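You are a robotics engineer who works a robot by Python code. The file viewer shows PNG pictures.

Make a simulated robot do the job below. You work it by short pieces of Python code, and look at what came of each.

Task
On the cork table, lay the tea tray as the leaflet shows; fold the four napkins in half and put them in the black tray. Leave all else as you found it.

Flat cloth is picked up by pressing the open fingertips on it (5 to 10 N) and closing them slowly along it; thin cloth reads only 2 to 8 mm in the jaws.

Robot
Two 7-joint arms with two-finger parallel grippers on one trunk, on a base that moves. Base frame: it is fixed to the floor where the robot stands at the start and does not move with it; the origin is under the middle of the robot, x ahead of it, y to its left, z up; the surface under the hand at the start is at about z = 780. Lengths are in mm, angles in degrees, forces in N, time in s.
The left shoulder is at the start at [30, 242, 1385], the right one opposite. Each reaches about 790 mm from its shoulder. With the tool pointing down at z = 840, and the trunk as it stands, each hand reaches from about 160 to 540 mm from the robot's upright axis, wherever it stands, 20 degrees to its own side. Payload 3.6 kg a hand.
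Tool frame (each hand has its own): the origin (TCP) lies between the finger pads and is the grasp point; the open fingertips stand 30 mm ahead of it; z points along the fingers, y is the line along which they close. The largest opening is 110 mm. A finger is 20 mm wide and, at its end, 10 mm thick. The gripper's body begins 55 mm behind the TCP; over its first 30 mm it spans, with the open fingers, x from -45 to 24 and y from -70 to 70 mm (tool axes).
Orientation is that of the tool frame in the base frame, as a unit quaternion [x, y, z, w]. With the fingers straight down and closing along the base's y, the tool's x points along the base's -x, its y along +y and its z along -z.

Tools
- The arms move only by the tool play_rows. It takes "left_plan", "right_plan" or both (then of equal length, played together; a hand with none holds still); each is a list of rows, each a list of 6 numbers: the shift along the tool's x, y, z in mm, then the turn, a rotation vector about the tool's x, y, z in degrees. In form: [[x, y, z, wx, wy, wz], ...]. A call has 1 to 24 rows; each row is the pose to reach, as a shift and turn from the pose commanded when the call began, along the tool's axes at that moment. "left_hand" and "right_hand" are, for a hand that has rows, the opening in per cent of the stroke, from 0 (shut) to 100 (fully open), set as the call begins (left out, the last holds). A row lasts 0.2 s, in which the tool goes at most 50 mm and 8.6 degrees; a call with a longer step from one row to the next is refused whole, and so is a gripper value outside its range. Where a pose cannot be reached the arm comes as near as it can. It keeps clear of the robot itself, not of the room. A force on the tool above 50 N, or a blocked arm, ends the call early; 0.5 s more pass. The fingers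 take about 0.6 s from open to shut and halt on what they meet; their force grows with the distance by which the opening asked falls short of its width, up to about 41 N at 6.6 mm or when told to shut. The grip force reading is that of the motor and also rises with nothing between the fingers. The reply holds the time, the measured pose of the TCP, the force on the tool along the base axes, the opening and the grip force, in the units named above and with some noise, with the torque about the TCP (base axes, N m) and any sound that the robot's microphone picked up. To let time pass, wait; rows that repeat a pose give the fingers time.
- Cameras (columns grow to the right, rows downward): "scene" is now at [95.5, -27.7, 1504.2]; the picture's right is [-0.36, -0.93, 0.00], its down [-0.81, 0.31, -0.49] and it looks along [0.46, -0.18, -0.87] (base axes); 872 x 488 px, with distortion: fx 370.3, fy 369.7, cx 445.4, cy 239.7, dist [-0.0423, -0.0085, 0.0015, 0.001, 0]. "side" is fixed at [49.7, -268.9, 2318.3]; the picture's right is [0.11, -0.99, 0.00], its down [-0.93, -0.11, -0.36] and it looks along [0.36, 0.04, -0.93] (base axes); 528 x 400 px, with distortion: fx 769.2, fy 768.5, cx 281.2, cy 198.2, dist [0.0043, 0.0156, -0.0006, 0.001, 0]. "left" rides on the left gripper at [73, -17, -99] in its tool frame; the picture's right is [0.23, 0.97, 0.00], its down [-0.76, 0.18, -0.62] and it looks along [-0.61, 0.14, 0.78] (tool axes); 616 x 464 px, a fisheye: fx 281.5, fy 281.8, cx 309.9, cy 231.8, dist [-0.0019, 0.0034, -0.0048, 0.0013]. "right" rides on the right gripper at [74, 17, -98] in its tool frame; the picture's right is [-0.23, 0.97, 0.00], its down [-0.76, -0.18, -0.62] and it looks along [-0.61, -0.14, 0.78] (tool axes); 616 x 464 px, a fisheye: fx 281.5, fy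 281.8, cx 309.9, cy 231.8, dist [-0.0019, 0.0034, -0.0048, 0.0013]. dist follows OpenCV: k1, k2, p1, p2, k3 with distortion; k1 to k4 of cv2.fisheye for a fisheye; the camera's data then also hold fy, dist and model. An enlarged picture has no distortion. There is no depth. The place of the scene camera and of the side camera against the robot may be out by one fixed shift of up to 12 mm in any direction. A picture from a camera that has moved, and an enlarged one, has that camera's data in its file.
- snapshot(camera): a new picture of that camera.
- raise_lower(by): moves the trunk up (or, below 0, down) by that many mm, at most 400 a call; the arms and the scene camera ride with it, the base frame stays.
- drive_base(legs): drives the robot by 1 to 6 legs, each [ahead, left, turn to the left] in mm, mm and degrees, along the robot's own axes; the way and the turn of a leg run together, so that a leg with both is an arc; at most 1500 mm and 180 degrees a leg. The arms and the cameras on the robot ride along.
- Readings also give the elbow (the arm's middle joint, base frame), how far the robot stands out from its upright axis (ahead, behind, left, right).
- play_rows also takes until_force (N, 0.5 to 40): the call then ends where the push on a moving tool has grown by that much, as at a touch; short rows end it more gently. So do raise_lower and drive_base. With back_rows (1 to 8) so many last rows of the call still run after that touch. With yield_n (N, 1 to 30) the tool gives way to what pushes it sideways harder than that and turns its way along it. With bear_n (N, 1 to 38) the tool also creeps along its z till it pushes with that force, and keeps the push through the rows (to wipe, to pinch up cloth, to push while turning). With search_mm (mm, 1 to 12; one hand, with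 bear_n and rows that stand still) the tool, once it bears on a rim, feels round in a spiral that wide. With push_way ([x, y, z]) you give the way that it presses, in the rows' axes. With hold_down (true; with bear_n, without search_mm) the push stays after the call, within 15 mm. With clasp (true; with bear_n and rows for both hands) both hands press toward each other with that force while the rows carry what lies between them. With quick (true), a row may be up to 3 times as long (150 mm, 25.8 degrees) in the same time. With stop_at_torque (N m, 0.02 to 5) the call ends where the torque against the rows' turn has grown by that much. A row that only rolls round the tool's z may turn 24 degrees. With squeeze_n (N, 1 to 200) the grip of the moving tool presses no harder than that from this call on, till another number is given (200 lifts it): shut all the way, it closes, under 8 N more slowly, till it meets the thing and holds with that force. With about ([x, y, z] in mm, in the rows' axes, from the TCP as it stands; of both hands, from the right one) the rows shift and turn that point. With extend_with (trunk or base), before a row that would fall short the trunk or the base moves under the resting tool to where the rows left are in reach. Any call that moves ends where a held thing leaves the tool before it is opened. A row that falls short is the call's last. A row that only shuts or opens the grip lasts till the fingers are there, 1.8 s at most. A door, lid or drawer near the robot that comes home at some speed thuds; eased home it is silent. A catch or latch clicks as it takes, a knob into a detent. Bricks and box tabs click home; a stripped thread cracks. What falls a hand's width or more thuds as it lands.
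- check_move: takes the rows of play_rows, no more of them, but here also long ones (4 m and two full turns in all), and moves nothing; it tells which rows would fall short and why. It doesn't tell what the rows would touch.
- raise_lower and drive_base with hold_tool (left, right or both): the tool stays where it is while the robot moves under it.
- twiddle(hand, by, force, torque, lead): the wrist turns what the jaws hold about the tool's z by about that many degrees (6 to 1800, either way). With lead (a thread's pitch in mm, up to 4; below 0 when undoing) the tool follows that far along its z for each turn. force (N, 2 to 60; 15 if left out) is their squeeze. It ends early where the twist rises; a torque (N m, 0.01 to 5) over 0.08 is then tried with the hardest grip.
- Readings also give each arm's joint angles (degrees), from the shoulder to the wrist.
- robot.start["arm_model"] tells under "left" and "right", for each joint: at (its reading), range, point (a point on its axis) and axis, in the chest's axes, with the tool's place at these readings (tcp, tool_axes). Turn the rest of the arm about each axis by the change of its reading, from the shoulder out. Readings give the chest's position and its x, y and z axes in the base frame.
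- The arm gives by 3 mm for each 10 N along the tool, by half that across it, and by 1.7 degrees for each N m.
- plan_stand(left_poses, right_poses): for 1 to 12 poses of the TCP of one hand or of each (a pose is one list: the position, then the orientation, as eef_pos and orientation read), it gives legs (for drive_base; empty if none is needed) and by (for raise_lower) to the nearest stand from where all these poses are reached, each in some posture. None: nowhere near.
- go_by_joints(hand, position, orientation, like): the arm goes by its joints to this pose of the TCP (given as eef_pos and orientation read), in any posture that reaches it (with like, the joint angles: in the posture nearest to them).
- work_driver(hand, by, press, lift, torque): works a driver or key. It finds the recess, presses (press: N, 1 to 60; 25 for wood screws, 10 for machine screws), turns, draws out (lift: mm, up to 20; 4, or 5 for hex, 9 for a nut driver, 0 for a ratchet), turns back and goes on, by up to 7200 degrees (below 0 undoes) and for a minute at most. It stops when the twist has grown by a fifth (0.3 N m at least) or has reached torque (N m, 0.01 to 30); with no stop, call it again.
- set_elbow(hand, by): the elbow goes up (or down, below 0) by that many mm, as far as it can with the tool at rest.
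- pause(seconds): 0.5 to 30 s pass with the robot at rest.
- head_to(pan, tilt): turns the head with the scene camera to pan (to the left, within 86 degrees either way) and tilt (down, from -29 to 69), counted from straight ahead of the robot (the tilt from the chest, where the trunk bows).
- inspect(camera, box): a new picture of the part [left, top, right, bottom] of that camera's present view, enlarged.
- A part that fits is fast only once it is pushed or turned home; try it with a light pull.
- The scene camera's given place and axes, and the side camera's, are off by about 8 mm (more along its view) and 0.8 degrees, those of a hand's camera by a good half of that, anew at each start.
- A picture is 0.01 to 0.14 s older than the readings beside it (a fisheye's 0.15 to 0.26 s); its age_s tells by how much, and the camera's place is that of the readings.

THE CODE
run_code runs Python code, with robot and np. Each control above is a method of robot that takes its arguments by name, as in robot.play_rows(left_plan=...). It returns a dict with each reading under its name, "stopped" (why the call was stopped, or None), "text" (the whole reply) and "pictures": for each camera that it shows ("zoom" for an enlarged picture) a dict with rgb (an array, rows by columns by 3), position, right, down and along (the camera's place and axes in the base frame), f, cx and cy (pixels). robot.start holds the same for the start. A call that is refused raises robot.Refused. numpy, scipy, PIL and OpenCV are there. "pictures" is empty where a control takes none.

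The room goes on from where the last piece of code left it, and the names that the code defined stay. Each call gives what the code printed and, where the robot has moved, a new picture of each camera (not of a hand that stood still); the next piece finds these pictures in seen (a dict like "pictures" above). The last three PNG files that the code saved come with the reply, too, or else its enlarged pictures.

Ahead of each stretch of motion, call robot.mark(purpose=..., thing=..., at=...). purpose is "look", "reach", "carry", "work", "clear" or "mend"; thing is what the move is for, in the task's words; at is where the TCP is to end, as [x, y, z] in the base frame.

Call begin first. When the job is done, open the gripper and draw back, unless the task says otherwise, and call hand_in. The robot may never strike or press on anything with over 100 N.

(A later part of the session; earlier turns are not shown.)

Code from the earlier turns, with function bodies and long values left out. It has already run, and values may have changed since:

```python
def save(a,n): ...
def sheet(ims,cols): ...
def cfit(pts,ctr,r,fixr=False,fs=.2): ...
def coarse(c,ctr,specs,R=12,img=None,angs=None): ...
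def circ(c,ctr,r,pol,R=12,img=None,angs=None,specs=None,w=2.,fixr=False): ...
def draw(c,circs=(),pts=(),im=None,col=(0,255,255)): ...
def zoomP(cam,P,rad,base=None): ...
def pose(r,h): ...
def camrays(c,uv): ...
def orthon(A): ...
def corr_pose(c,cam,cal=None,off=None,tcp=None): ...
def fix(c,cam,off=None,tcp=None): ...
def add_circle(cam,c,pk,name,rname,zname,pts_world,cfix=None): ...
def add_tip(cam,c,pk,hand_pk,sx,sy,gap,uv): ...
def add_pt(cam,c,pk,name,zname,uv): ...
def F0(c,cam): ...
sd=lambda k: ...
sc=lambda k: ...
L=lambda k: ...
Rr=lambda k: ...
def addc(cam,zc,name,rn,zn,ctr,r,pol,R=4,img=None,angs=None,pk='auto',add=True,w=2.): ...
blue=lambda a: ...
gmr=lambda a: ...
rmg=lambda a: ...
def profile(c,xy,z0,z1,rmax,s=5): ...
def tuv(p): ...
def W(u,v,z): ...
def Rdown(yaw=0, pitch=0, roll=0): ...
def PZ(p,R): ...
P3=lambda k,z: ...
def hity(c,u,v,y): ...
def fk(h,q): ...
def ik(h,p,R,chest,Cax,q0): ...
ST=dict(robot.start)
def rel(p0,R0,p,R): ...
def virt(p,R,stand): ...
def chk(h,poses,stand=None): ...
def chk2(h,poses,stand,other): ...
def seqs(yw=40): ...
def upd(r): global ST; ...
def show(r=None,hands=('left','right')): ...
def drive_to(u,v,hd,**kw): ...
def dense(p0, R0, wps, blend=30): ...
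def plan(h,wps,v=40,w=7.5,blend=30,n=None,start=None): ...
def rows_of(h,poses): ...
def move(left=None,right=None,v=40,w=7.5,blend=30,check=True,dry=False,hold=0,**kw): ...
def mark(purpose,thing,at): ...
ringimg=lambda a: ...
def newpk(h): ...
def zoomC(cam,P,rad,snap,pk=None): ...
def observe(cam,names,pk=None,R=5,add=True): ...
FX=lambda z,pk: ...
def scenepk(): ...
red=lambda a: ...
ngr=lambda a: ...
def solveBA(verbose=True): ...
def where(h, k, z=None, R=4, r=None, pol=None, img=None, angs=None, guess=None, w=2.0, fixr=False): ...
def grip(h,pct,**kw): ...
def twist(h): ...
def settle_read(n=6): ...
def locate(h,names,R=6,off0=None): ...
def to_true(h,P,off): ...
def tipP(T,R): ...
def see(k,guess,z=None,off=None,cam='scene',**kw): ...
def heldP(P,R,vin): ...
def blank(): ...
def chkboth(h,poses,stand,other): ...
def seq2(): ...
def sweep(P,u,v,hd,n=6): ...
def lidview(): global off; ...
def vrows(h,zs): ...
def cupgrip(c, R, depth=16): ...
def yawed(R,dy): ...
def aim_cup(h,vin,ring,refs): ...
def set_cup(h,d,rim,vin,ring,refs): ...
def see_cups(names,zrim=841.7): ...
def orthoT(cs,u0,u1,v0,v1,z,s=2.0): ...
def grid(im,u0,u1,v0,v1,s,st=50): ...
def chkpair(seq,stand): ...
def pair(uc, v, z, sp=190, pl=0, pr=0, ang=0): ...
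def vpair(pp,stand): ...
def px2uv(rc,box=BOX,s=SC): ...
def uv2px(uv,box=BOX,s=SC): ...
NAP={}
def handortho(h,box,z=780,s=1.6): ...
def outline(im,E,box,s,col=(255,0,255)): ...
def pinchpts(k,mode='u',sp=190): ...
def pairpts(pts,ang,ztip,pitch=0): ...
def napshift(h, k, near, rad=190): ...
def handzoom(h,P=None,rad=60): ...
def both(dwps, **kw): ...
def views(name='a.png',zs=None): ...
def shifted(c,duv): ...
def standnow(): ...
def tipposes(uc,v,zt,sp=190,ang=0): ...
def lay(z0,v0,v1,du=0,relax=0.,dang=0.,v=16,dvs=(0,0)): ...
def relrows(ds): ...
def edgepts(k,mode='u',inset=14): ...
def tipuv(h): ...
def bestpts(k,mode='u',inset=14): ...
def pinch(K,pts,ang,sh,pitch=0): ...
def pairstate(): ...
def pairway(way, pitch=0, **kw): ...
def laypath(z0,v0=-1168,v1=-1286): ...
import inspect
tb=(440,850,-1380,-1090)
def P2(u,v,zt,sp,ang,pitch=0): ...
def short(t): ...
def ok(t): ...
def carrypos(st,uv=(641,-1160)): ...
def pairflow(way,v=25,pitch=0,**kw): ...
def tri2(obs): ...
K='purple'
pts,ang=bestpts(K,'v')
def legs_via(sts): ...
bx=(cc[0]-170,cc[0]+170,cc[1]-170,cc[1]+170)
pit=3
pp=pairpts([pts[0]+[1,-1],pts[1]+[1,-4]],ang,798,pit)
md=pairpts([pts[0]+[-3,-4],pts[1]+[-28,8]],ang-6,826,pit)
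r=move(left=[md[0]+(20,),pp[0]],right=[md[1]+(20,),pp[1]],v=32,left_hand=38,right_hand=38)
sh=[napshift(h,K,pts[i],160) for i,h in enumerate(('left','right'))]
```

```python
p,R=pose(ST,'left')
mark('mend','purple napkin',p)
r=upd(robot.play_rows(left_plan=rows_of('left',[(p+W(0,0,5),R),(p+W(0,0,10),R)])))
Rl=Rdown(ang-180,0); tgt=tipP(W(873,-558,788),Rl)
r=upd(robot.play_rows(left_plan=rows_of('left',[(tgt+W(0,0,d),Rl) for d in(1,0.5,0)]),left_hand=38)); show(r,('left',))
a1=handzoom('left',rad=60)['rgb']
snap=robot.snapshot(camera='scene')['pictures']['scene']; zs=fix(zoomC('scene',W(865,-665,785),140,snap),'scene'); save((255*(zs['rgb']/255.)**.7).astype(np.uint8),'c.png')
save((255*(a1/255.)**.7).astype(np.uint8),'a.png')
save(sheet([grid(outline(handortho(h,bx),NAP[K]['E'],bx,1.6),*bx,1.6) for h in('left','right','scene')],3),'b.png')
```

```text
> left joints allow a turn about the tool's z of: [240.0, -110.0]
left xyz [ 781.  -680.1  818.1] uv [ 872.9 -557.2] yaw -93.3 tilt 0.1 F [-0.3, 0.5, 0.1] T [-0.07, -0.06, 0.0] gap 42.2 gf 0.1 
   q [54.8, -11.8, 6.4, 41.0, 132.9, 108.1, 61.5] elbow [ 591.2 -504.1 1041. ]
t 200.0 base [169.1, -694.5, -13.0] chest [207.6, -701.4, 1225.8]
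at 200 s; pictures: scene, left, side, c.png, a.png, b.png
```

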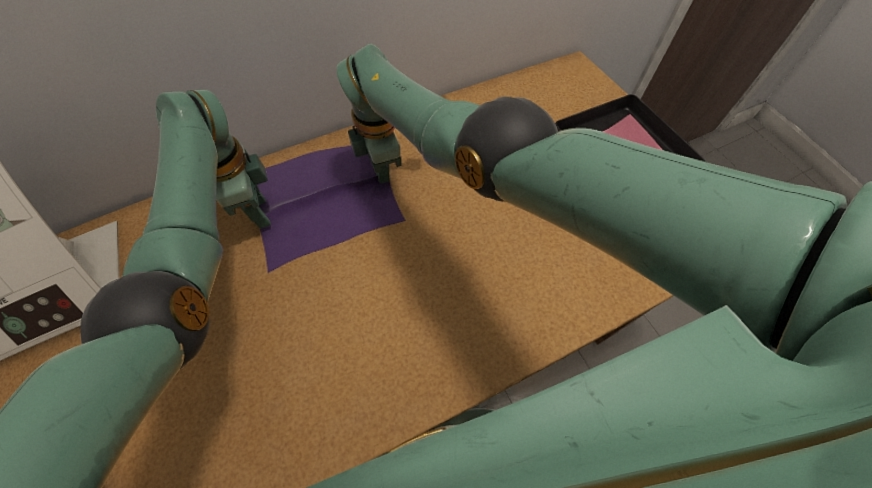

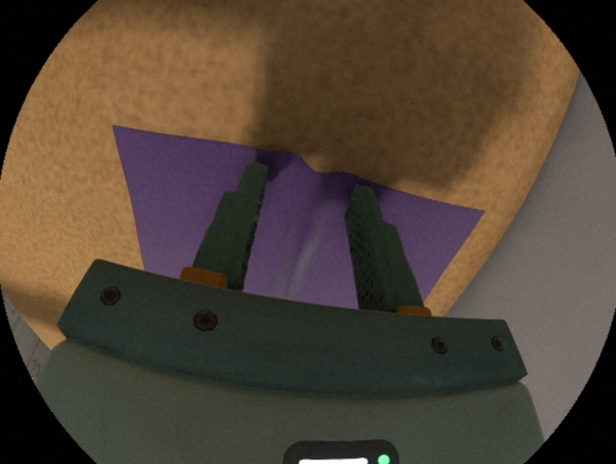

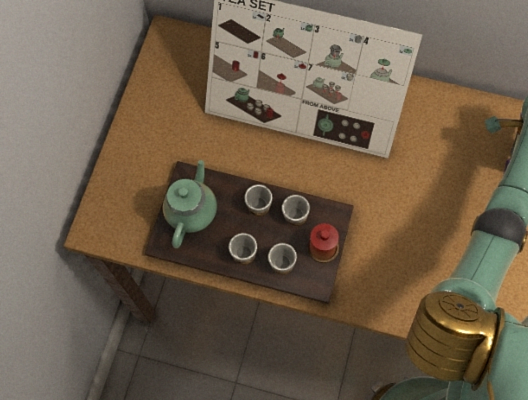

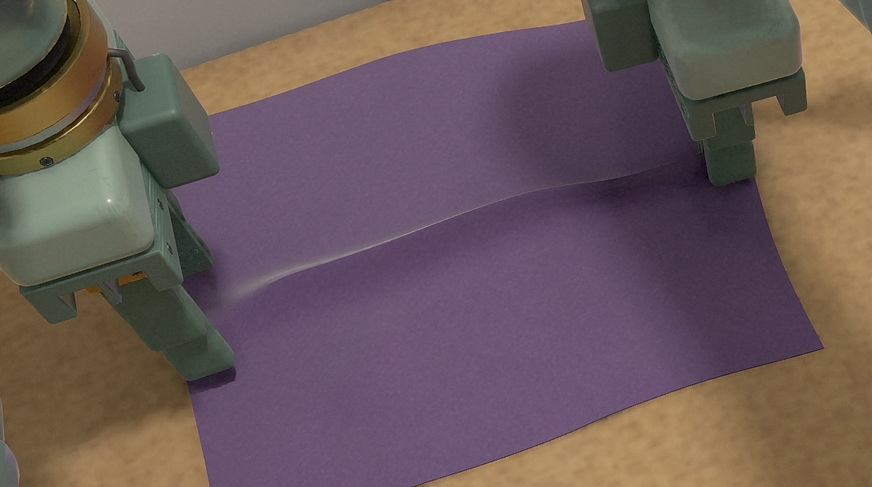

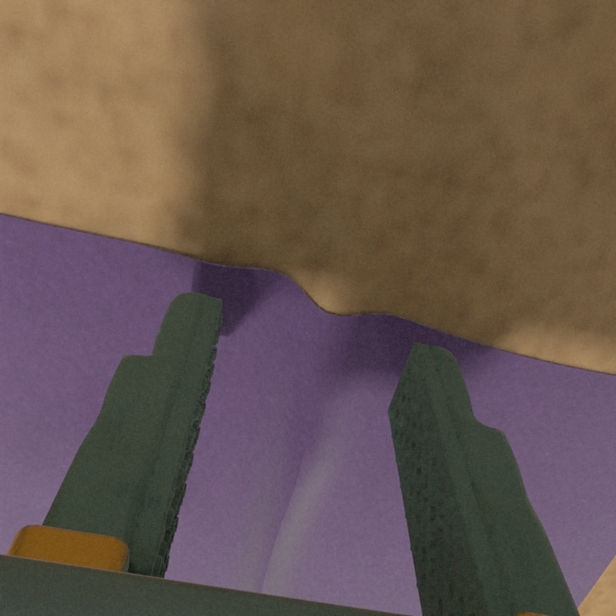

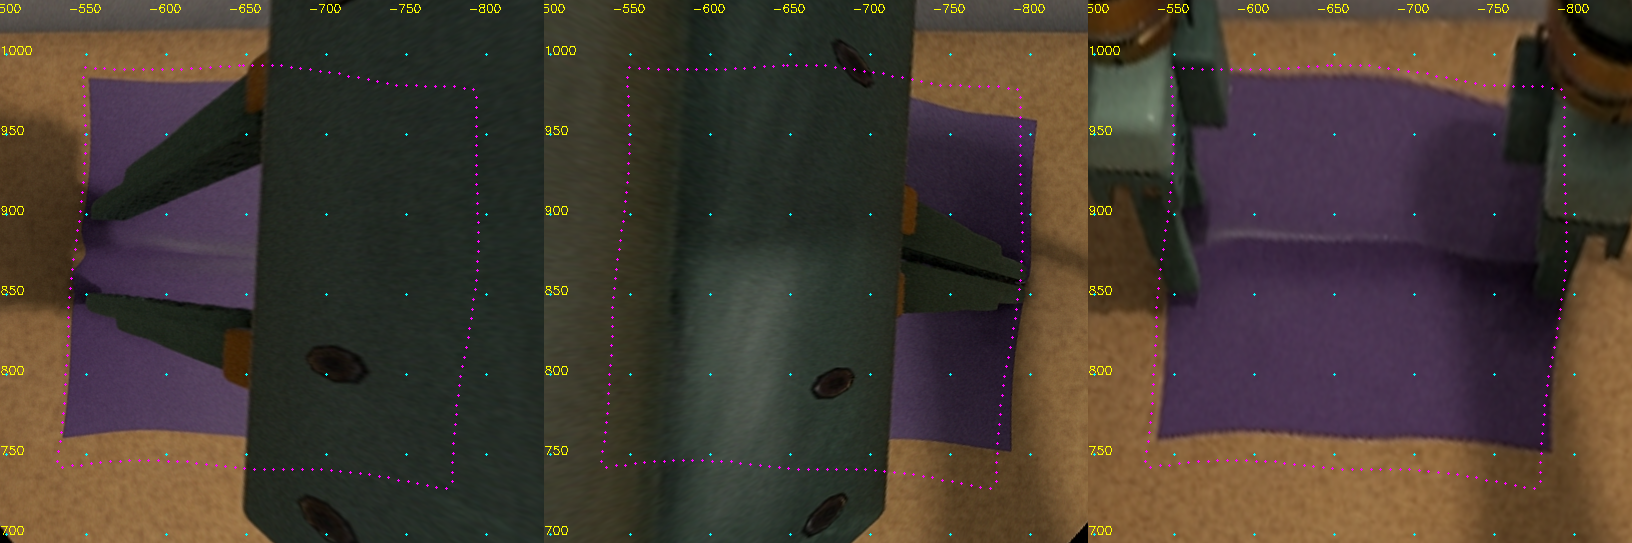

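```python
tgt=tipP(W(872.8,-559,779.5),Rl)
mark('mend','purple napkin',tgt)
r=upd(robot.play_rows(left_plan=rows_of('left',[(tgt+W(0,0,d),Rl) for d in(5,2,0)])))
r=upd(robot.play_rows(left_plan=[[0]*6]*4,bear_n=7.5)); show(r,('left',))
mark('work','purple napkin',pose(ST,'left')[0])
r=upd(robot.play_rows(left_plan=[[0]*6]*5,bear_n=7.5,left_hand=0,squeeze_n=24)); show(r)
save(sheet([handzoom('left',rad=45)['rgb'],handzoom('right',rad=45)['rgb']],2),'a.png')
save(sheet([grid(outline(handortho(h,bx),NAP[K]['E'],bx,1.6),*bx,1.6) for h in('left','right','scene')],3),'b.png')
print(pairstate())
```

```text
> left joints allow a turn about the tool's z of: [240.0, -110.0]
left xyz [ 781.1 -681.9  807.2] uv [ 873.3 -559. ] yaw -93.7 tilt 0.4 F [-1.1, 1.3, 6.7] T [-0.06, -0.03, -0.03] gap 42.2 gf 0.1 
   q [56.6, -11.9, 7.9, 35.5, 133.9, 103.4, 63.7] elbow [ 596.1 -504.5 1049.1]
t 202.2 base [169.1, -694.5, -13.0] chest [206.7, -701.3, 1225.8]
  > left joints allow a turn about the tool's z of: [240.0, -110.0]
left xyz [ 781.3 -682.3  807.1] uv [ 873.6 -559.3] yaw -93.5 tilt 0.2 F [-1.7, 1.3, 8.7] T [-0.04, 0.04, -0.01] gap 2.0 gf 23.7 
   q [56.3, -12.1, 8.0, 35.9, 133.6, 103.3, 63.9] elbow [ 594.9 -504.6 1048. ]
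right xyz [ 731.6 -905.5  808. ] uv [ 857.4 -787.4] yaw 86.5 tilt 3.0 F [-4.5, -0.7, 10.4] T [0.04, 0.13, 0.01] gap 2.0 gf 23.8 
   q [66.5, -14.7, -0.4, 14.7, 149.7, 89.2, 76.6] elbow [ 590.9 -849.1 1096.9]
t 205.0 base [169.1, -694.5, -13.0] chest [206.5, -701.3, 1225.7]
(array([ 865.5, -672.5,  777.6]), np.float64(227.17728084655235), np.float64(85.93594673025044))
at 205 s; pictures: scene, left, side, a.png, b.png
```

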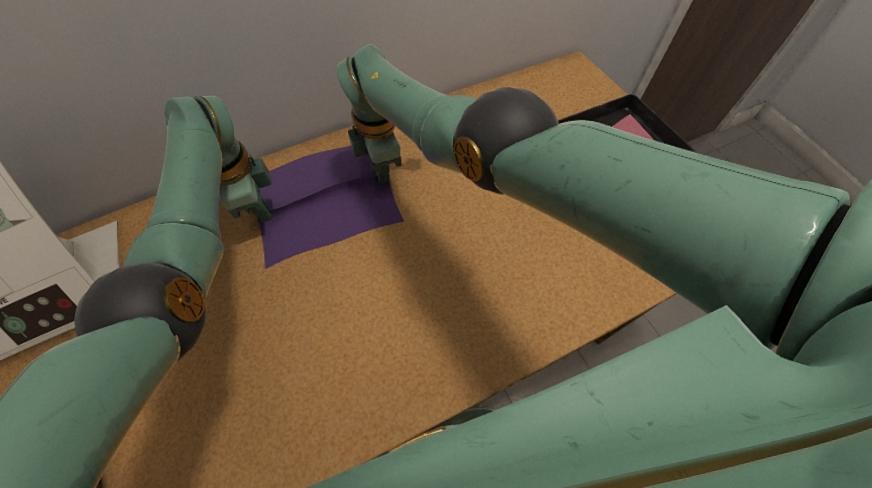

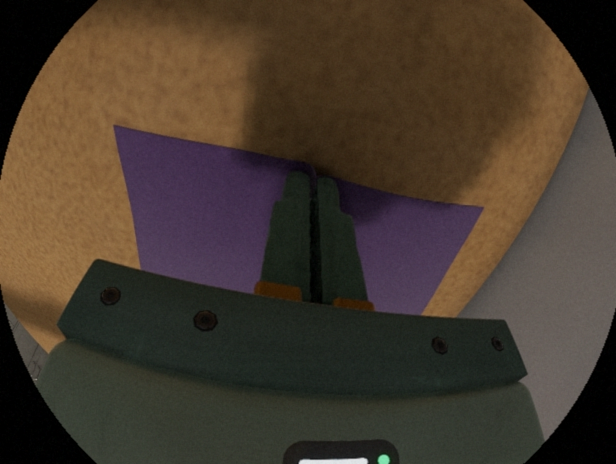

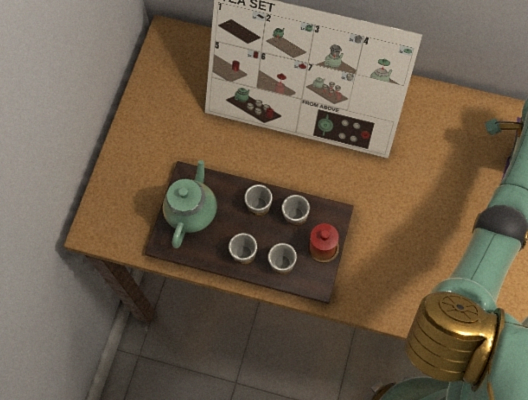

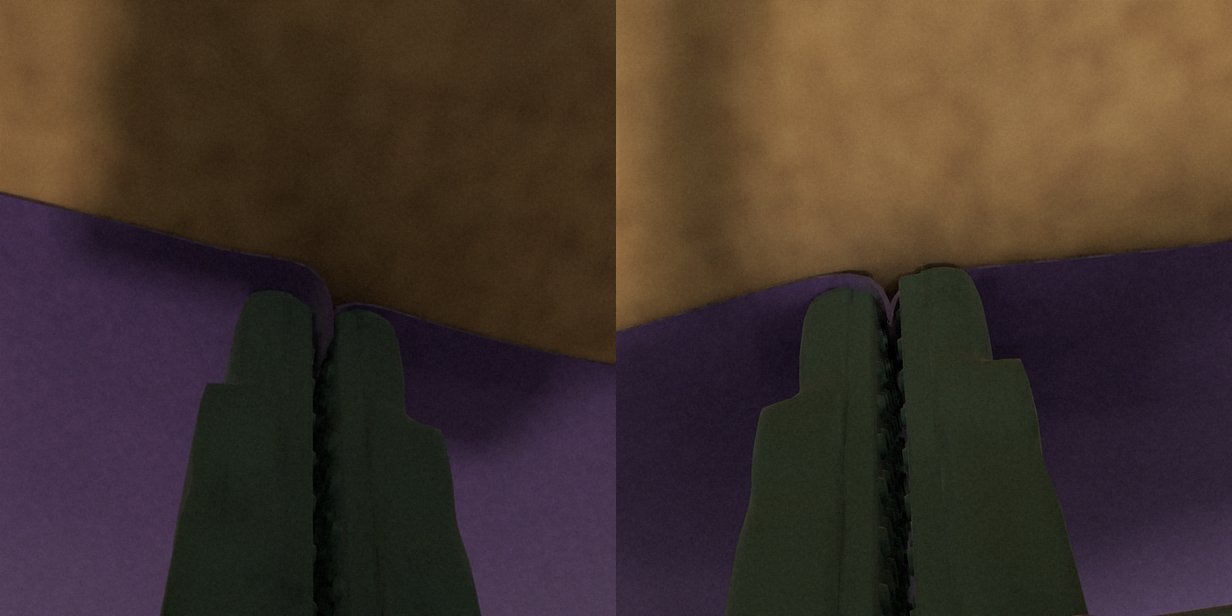

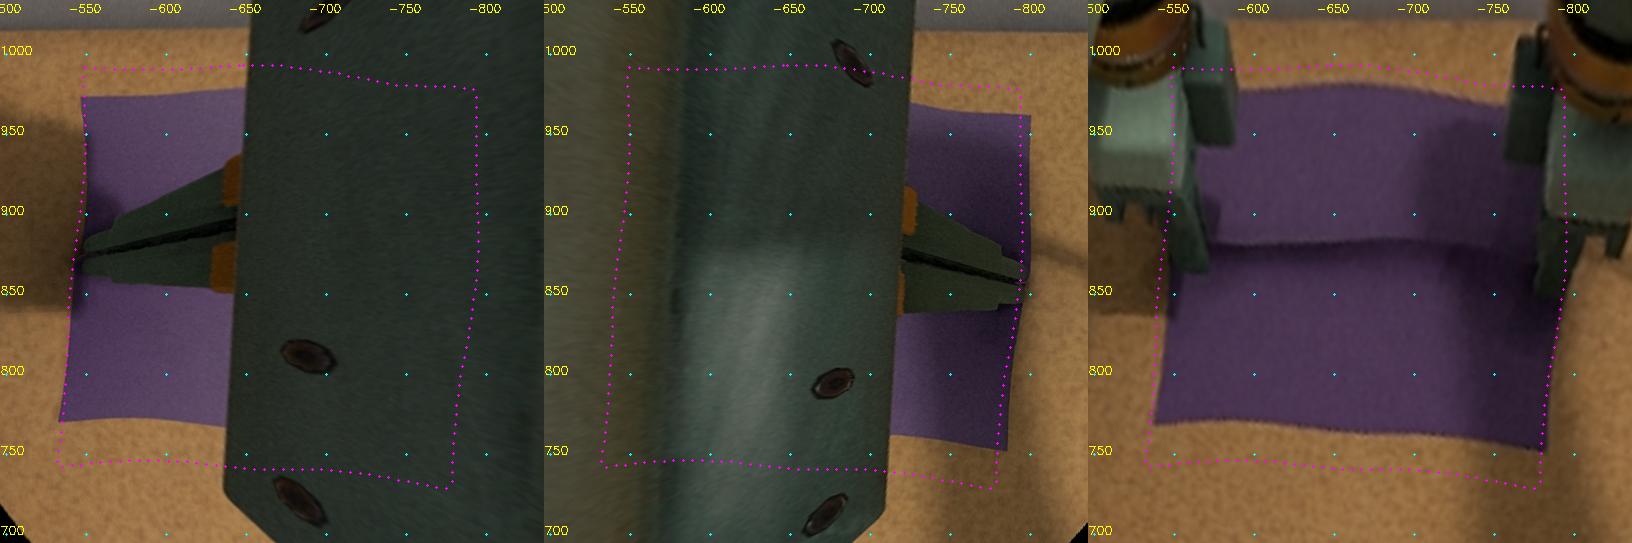

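```python
c0,sp0,a0=pairstate()
stT=(243,-990,-43); cu,cv,ca=carrypos(stT,(639,-1160)); print(cu,cv,ca)
mark('work','purple napkin',P2(cu,cv,950,sp0-3,ca)[0][0])
way=[(c0[0]-1,c0[1],830,sp0-1,a0),(c0[0]-4,c0[1],895,sp0-2,a0),(c0[0]*.75+cu*.25,c0[1]*.8+cv*.2,935,sp0-3,a0*.78+ca*.22),(c0[0]*.5+cu*.5,c0[1]*.52+cv*.48,947,sp0-3,(a0+ca)/2),(c0[0]*.25+cu*.75,c0[1]*.26+cv*.74,949,sp0-3,a0*.25+ca*.75),(cu,cv,949,sp0-3,ca)]
r=pairflow(way,v=24); show(r); print(pairstate())
x,y,h=ST['robot x, y, heading']; print(sweep([x,y,0],*stT,9)[:,:2].T)
for h in('left','right'): print(sweep(pose(ST,h)[0],*stT).T)
save(sheet([handzoom('left',rad=75)['rgb'],handzoom('right',rad=75)['rgb']],2),'c.png')
```

```text
685.6365368659659 -548.404536239247 38.5
  > left joints allow a turn about the tool's z of: [180.0, -160.0]
  > right joints allow a turn about the tool's z of: [10.0, -330.0]
left xyz [ 694.2 -587.2  975.5] uv [ 773.4 -478.1] yaw -141.4 tilt 0.2 F [-1.4, -0.4, -0.2] T [-0.04, -0.01, 0.01] gap 2.0 gf 24.0 
   q [52.6, 29.5, -36.4, 99.6, 157.8, 165.0, 10.2] elbow [ 577.2 -303.2 1046.1]
right xyz [ 498.2 -700.7  972.6] uv [ 596.3 -619.4] yaw 38.5 tilt 0.4 F [1.3, 0.8, 0.0] T [0.01, -0.01, 0.03] gap 2.0 gf 23.7 
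   q [58.6, -3.3, -68.9, 106.2, 160.3, 164.2, 155.2] elbow [ 563.4 -881.3 1041.1]
t 210.0 base [169.1, -694.5, -13.0] chest [208.9, -701.8, 1225.4]
(array([ 684.8, -548.7,  944.1]), np.float64(226.1859250005688), np.float64(38.5793891843608))
[[ 269.9  278.7  284.1  285.9  284.3  279.1  270.4  258.4  243. ]
 [-661.9 -702.9 -744.4 -786.3 -828.2 -869.8 -910.8 -951.  -990. ]]
[[  773.4   805.9   820.1   815.6   792.6   751.4]
 [ -478.1  -613.1  -751.3  -890.1 -1027.  -1159.6]
 [  975.5   975.5   975.5   975.5   975.5   975.5]]
[[  596.3   611.5   611.9   597.3   568.2   524.9]
 [ -619.4  -729.4  -840.4  -950.5 -1057.6 -1159.9]
 [  972.6   972.6   972.6   972.6   972.6   972.6]]
at 210 s; pictures: scene, right, left, side, c.png
```

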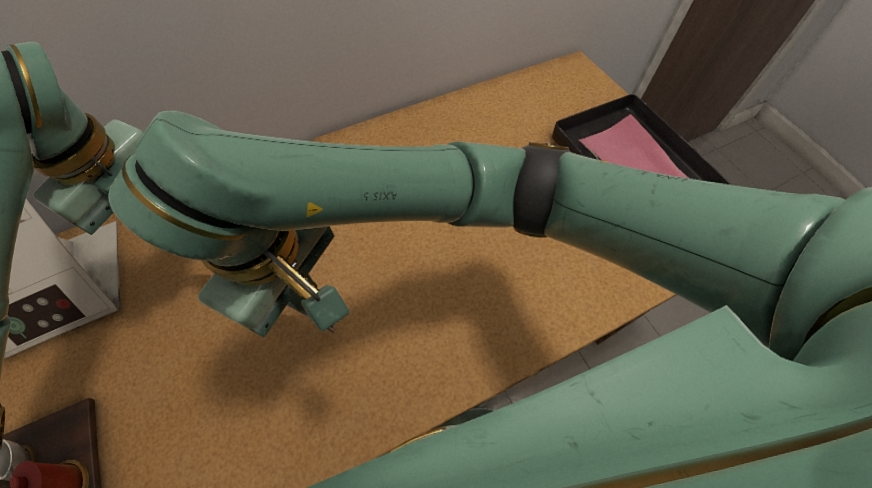

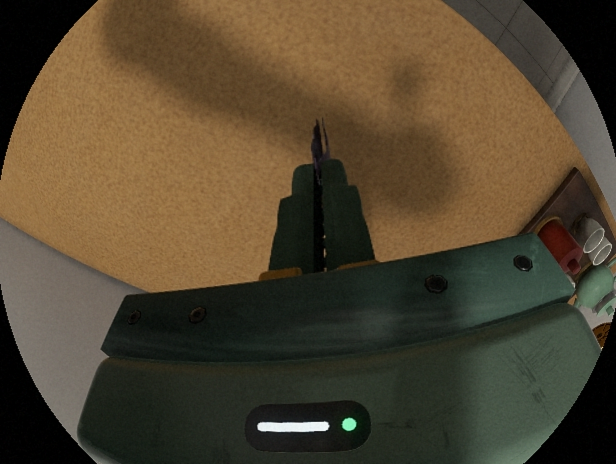

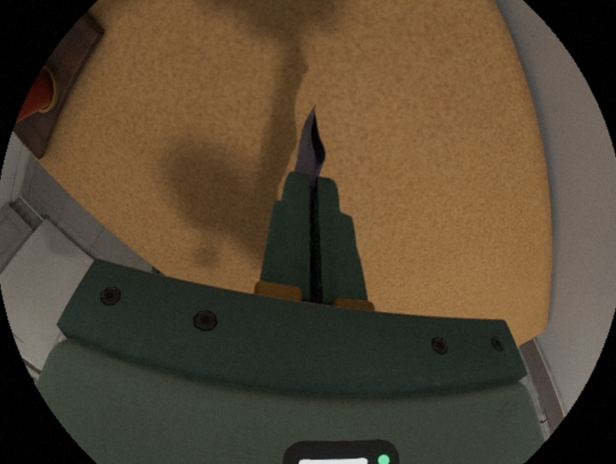

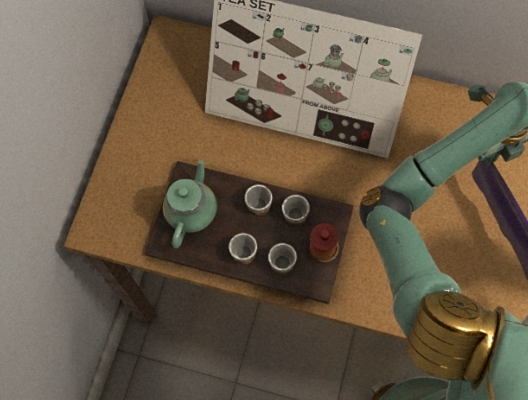

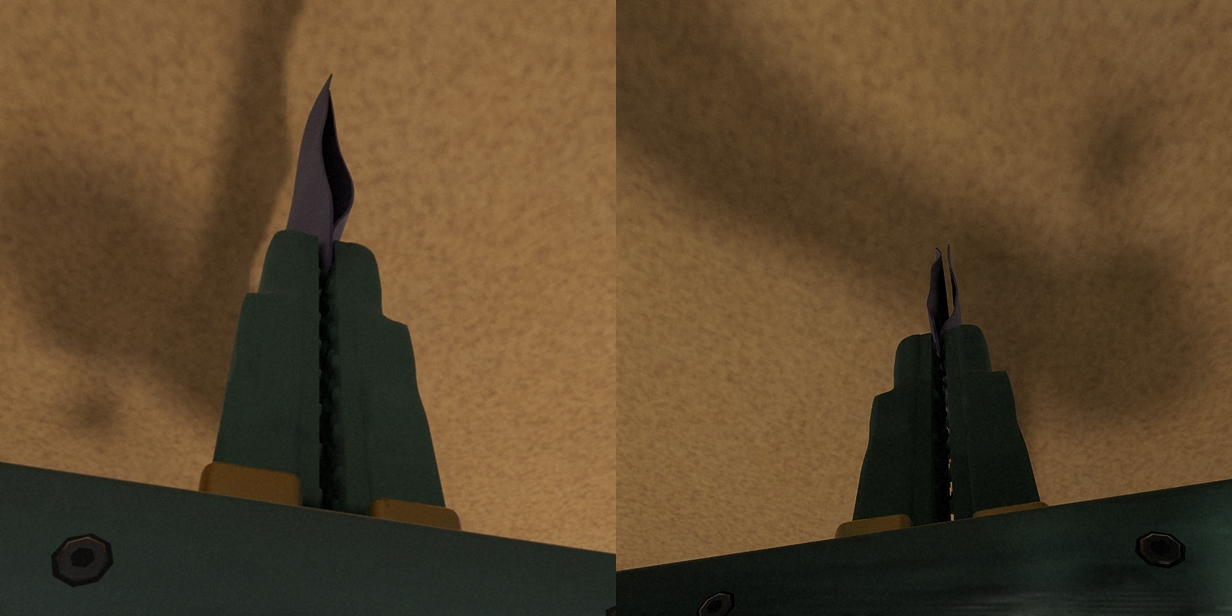

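```python
mark('carry','purple napkin',W(751,-1160,975))
r=drive_to(*stT); show(r); print(r['stopped'],standnow(),pairstate())
save(sheet([grid(handortho(h,tb,794),*tb,1.6) for h in('left','right','scene')],3),'b.png')
save(sheet([handzoom('left',rad=75)['rgb'],handzoom('right',rad=75)['rgb']],2),'c.png')
```

```text
left xyz [  571.1 -1258.1   976. ] uv [  750.8 -1159.9] yaw 180.0 tilt 0.3 F [-1.1, 0.8, 0.3] T [-0.08, 0.02, 0.02] gap 2.0 gf 23.8 
   q [52.7, 29.5, -36.5, 99.7, 157.8, 165.1, 10.2] elbow [ 706.9 -900.4 1045.8]
right xyz [  347.4 -1224.6   973. ] uv [  524.6 -1159.8] yaw 0.0 tilt 0.3 F [1.6, -0.1, 0.0] T [0.0, 0.01, 0.03] gap 2.0 gf 24.0 
   q [58.6, -3.3, -68.8, 106.2, 160.3, 164.2, 155.2] elbow [  336.4 -1344.   1041. ]
t 213.0 base [97.0, -1009.8, -51.8] chest [120.7, -1044.2, 1225.3]
None (np.float64(245.19248210478673), np.float64(-984.3707059432913), -43.3, -159.9000000000001) (array([  637.7, -1159.8,   944.5]), np.float64(225.8907649192636), np.float64(-0.007477765418751847))
at 214 s; pictures: scene, right, left, side, b.png, c.png
```

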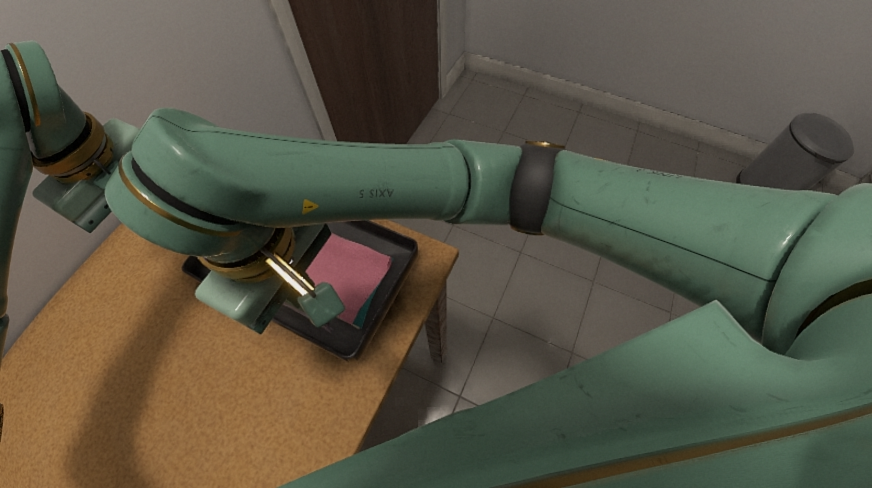

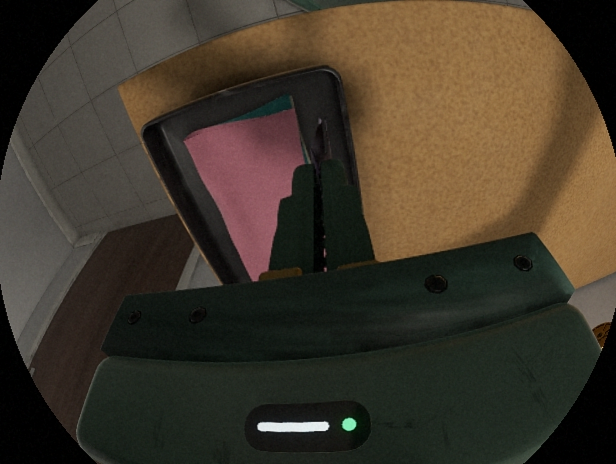

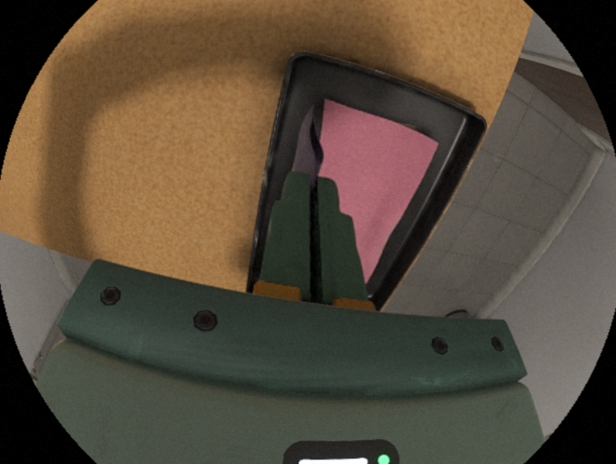

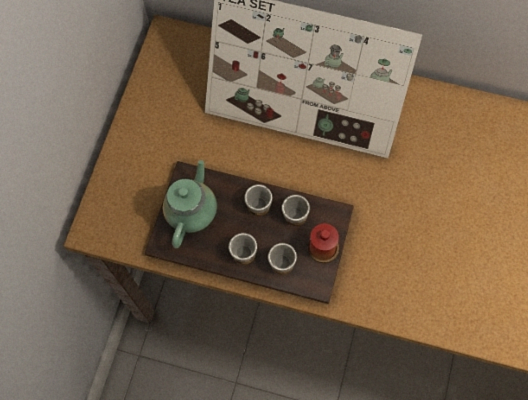

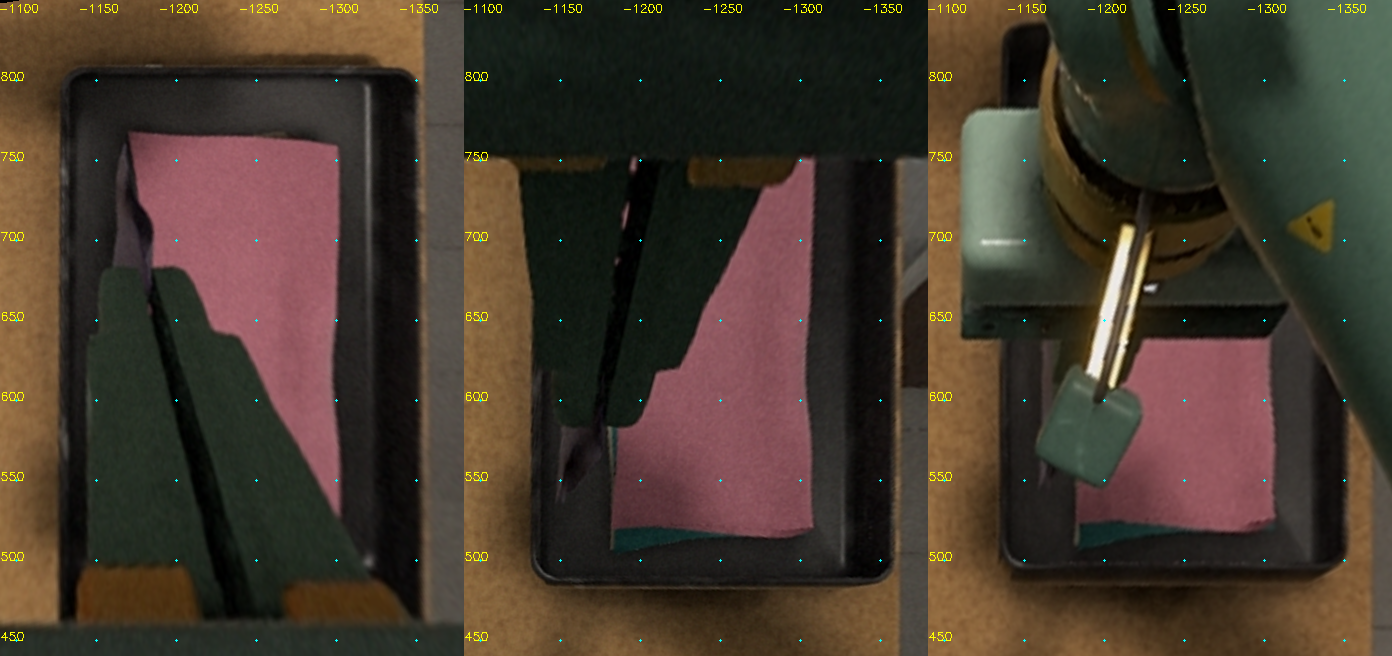

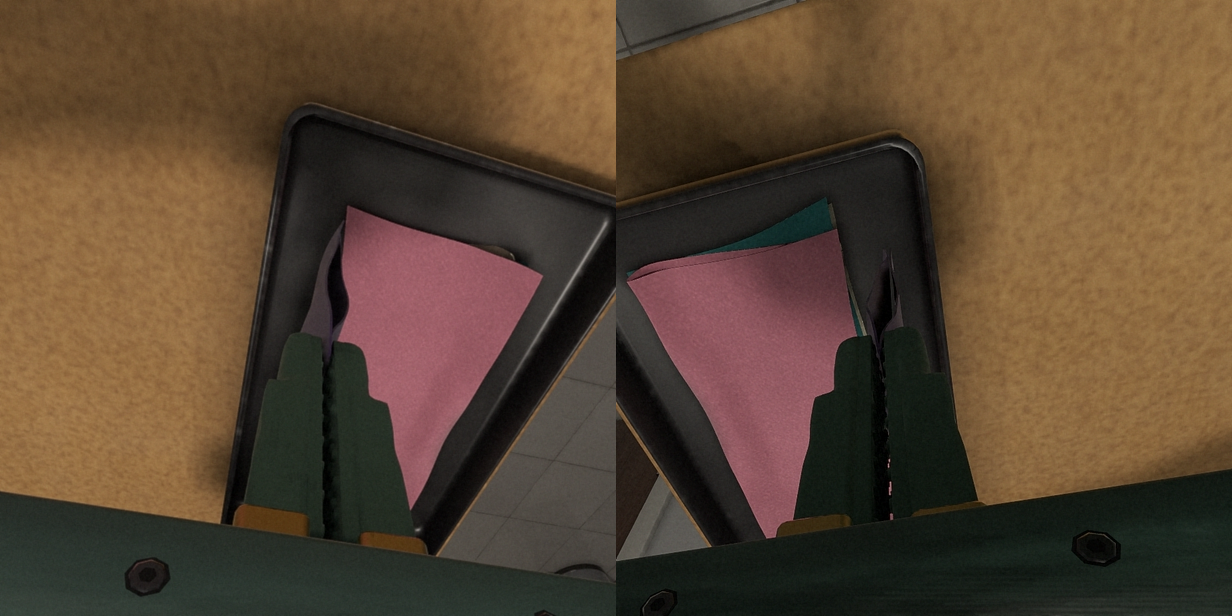

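```python
mark('carry','purple napkin',W(749,-1282,834))
r=lay(795,-1168,-1286,du=0,relax=1.5,dvs=(4,-2)); show(r); print(pairstate())
views(zs=800)
save(sheet([grid(handortho(h,tb,797),*tb,1.6) for h in('left','right','scene')],3),'b.png')
save((255*(np.array(sheet([handzoom('left',rad=75)['rgb'],handzoom('right',rad=75)['rgb']],2))/255.)**.7).astype(np.uint8),'c.png')
```

```text
> left joints allow a turn about the tool's z of: [200.0, -170.0]
  > right joints allow a turn about the tool's z of: [60.0, -310.0]
left xyz [  551.1 -1378.5   833.9] uv [  748.8 -1281.9] yaw 180.2 tilt 0.1 F [-0.1, 1.0, 0.5] T [-0.1, -0.01, 0.02] gap 2.0 gf 24.4 
   q [48.5, -7.3, -11.0, 55.8, 140.4, 121.3, 15.0] elbow [  588.  -1040.4  1011.8]
right xyz [  329.8 -1351.5   833.9] uv [  525.9 -1287.9] yaw 0.1 tilt 0.4 F [0.5, 0.0, 0.1] T [0.01, 0.06, 0.03] gap 2.0 gf 23.8 
   q [33.5, 2.3, -45.7, 92.7, 147.4, 140.5, 131.9] elbow [  245.  -1308.1   954. ]
t 217.8 base [97.1, -1009.8, -51.8] chest [120.4, -1044.5, 1225.3]
(array([  637.5, -1284.9,   803.9]), np.float64(222.7670483158127), np.float64(1.5108562592699604))
at 218 s; pictures: scene, right, left, side, a.png, b.png, c.png
```

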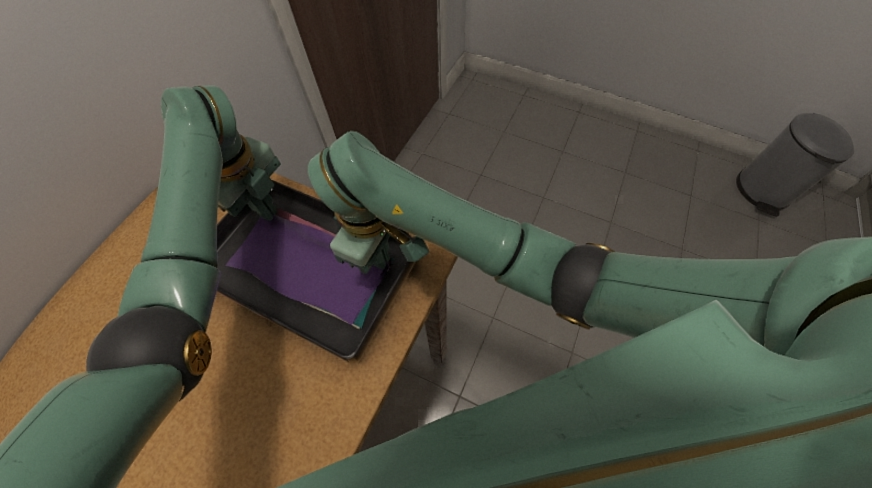

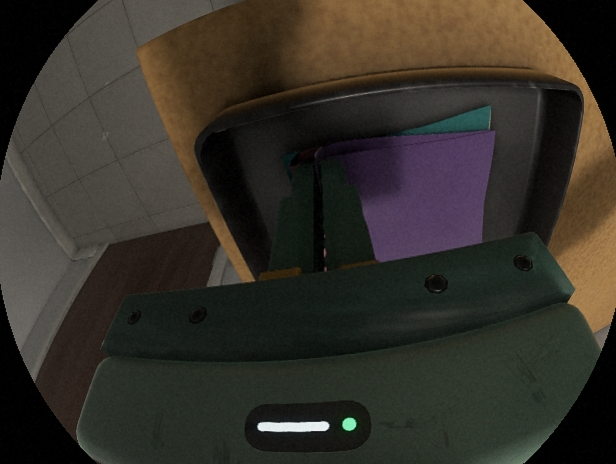

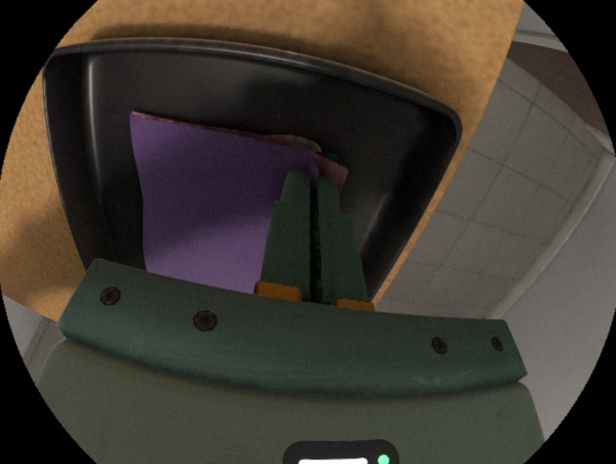

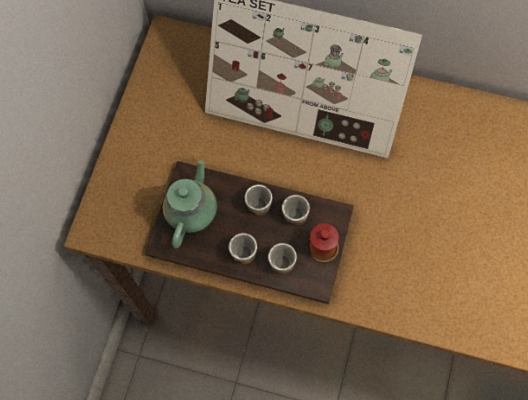

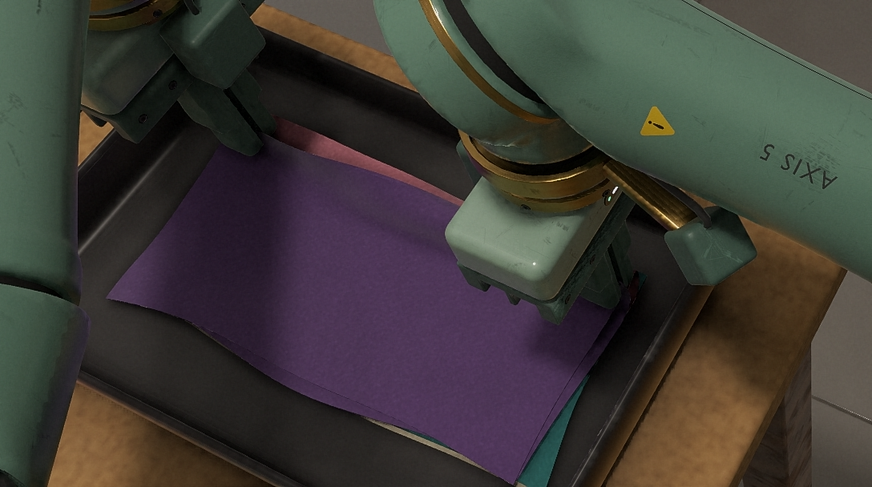

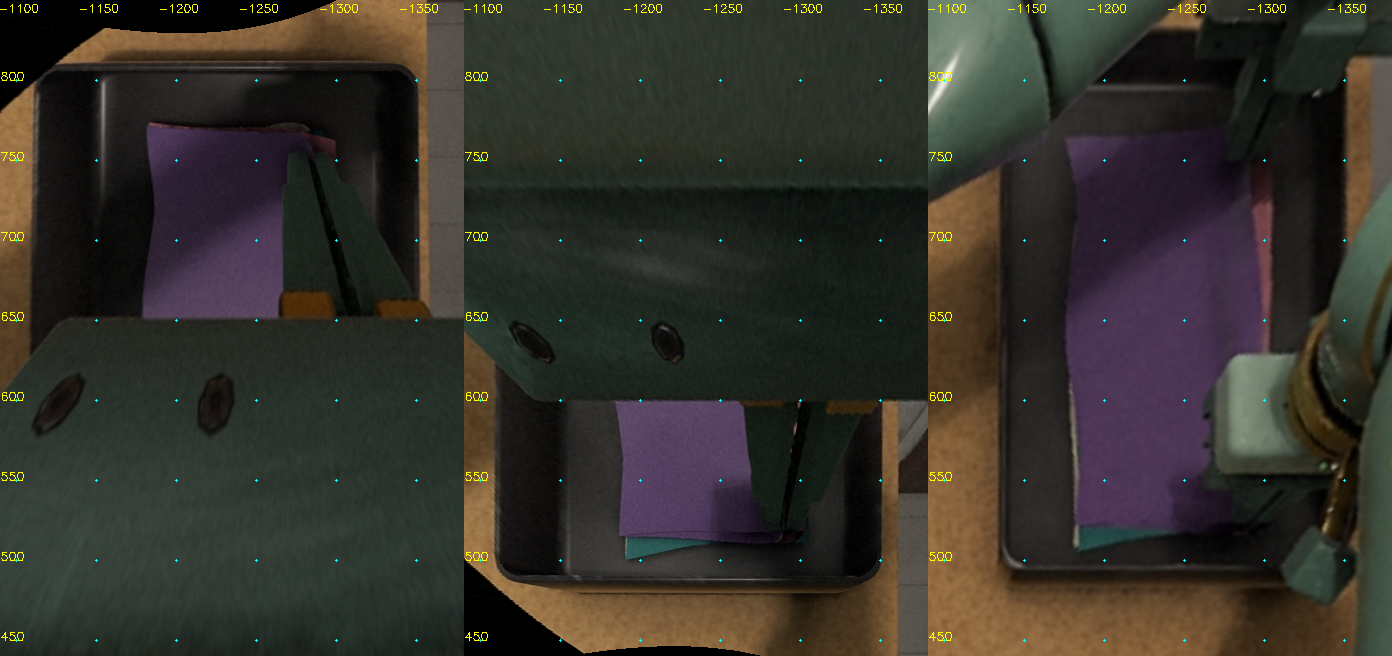

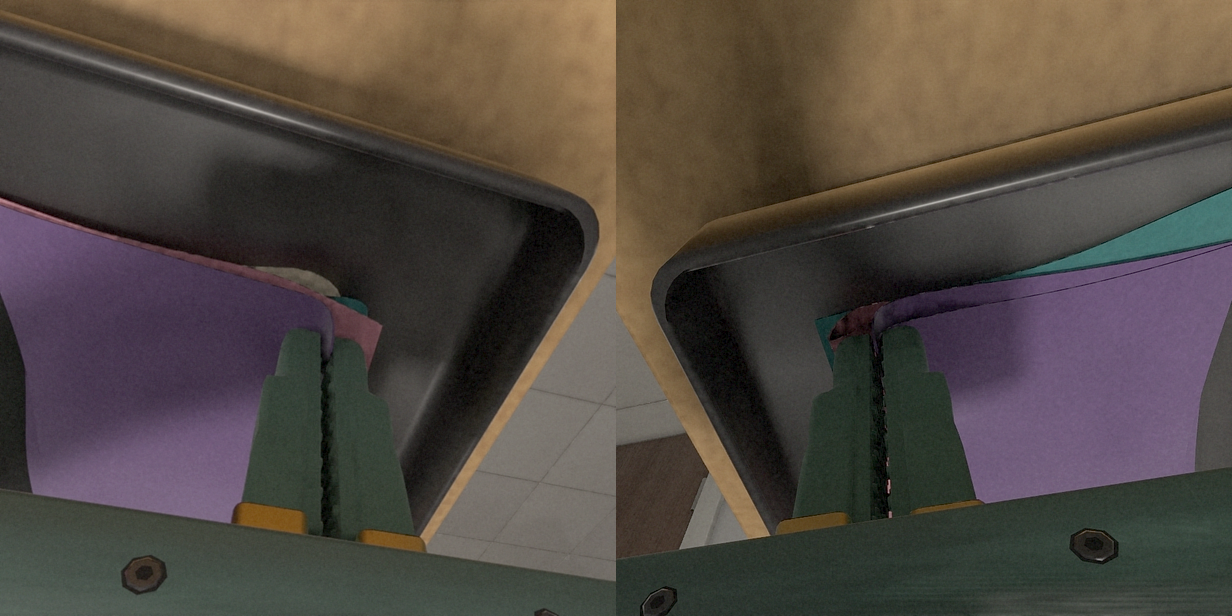

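```python
mark('clear','purple napkin',pose(ST,'left')[0]+W(0,-12,55))
r=upd(robot.play_rows(**relrows([W(0,-2,1),W(0,-6,2),W(0,-10,5),W(0,-12,17),W(0,-12,38),W(0,-12,55)]),left_hand=24,right_hand=24)); show(r)
views(zs=800)
save(sheet([grid(handortho(h,tb,797),*tb,1.6) for h in('left','right','scene')],3),'b.png')
zl=handzoom('left',W(762,-1240,800),85); zr=handzoom('right',W(520,-1240,800),85)
save((255*(np.array(sheet([zl['rgb'],zr['rgb']],2))/255.)**.7).astype(np.uint8),'c.png')
```

```text
> left joints allow a turn about the tool's z of: [190.0, -170.0]
  > right joints allow a turn about the tool's z of: [60.0, -310.0]
left xyz [  549.6 -1390.7   889. ] uv [  749.1 -1294.2] yaw 180.1 tilt 0.2 F [0.2, 0.7, 0.5] T [-0.09, 0.01, 0.0] gap 26.2 gf 0.0 
   q [52.9, -6.4, -14.5, 59.4, 137.0, 133.7, 10.2] elbow [  601.7 -1049.7  1029.9]
right xyz [  328.2 -1363.4   888.6] uv [  526.1 -1299.9] yaw 0.0 tilt 0.4 F [0.2, 0.0, -0.1] T [0.01, 0.02, 0.01] gap 26.2 gf 0.0 
   q [41.6, 6.0, -48.6, 98.1, 147.7, 153.6, 128.3] elbow [  256.8 -1346.7   977.9]
t 219.6 base [97.0, -1009.8, -51.8] chest [120.4, -1044.7, 1225.3]
at 220 s; pictures: scene, right, left, side, a.png, b.png, c.png
```

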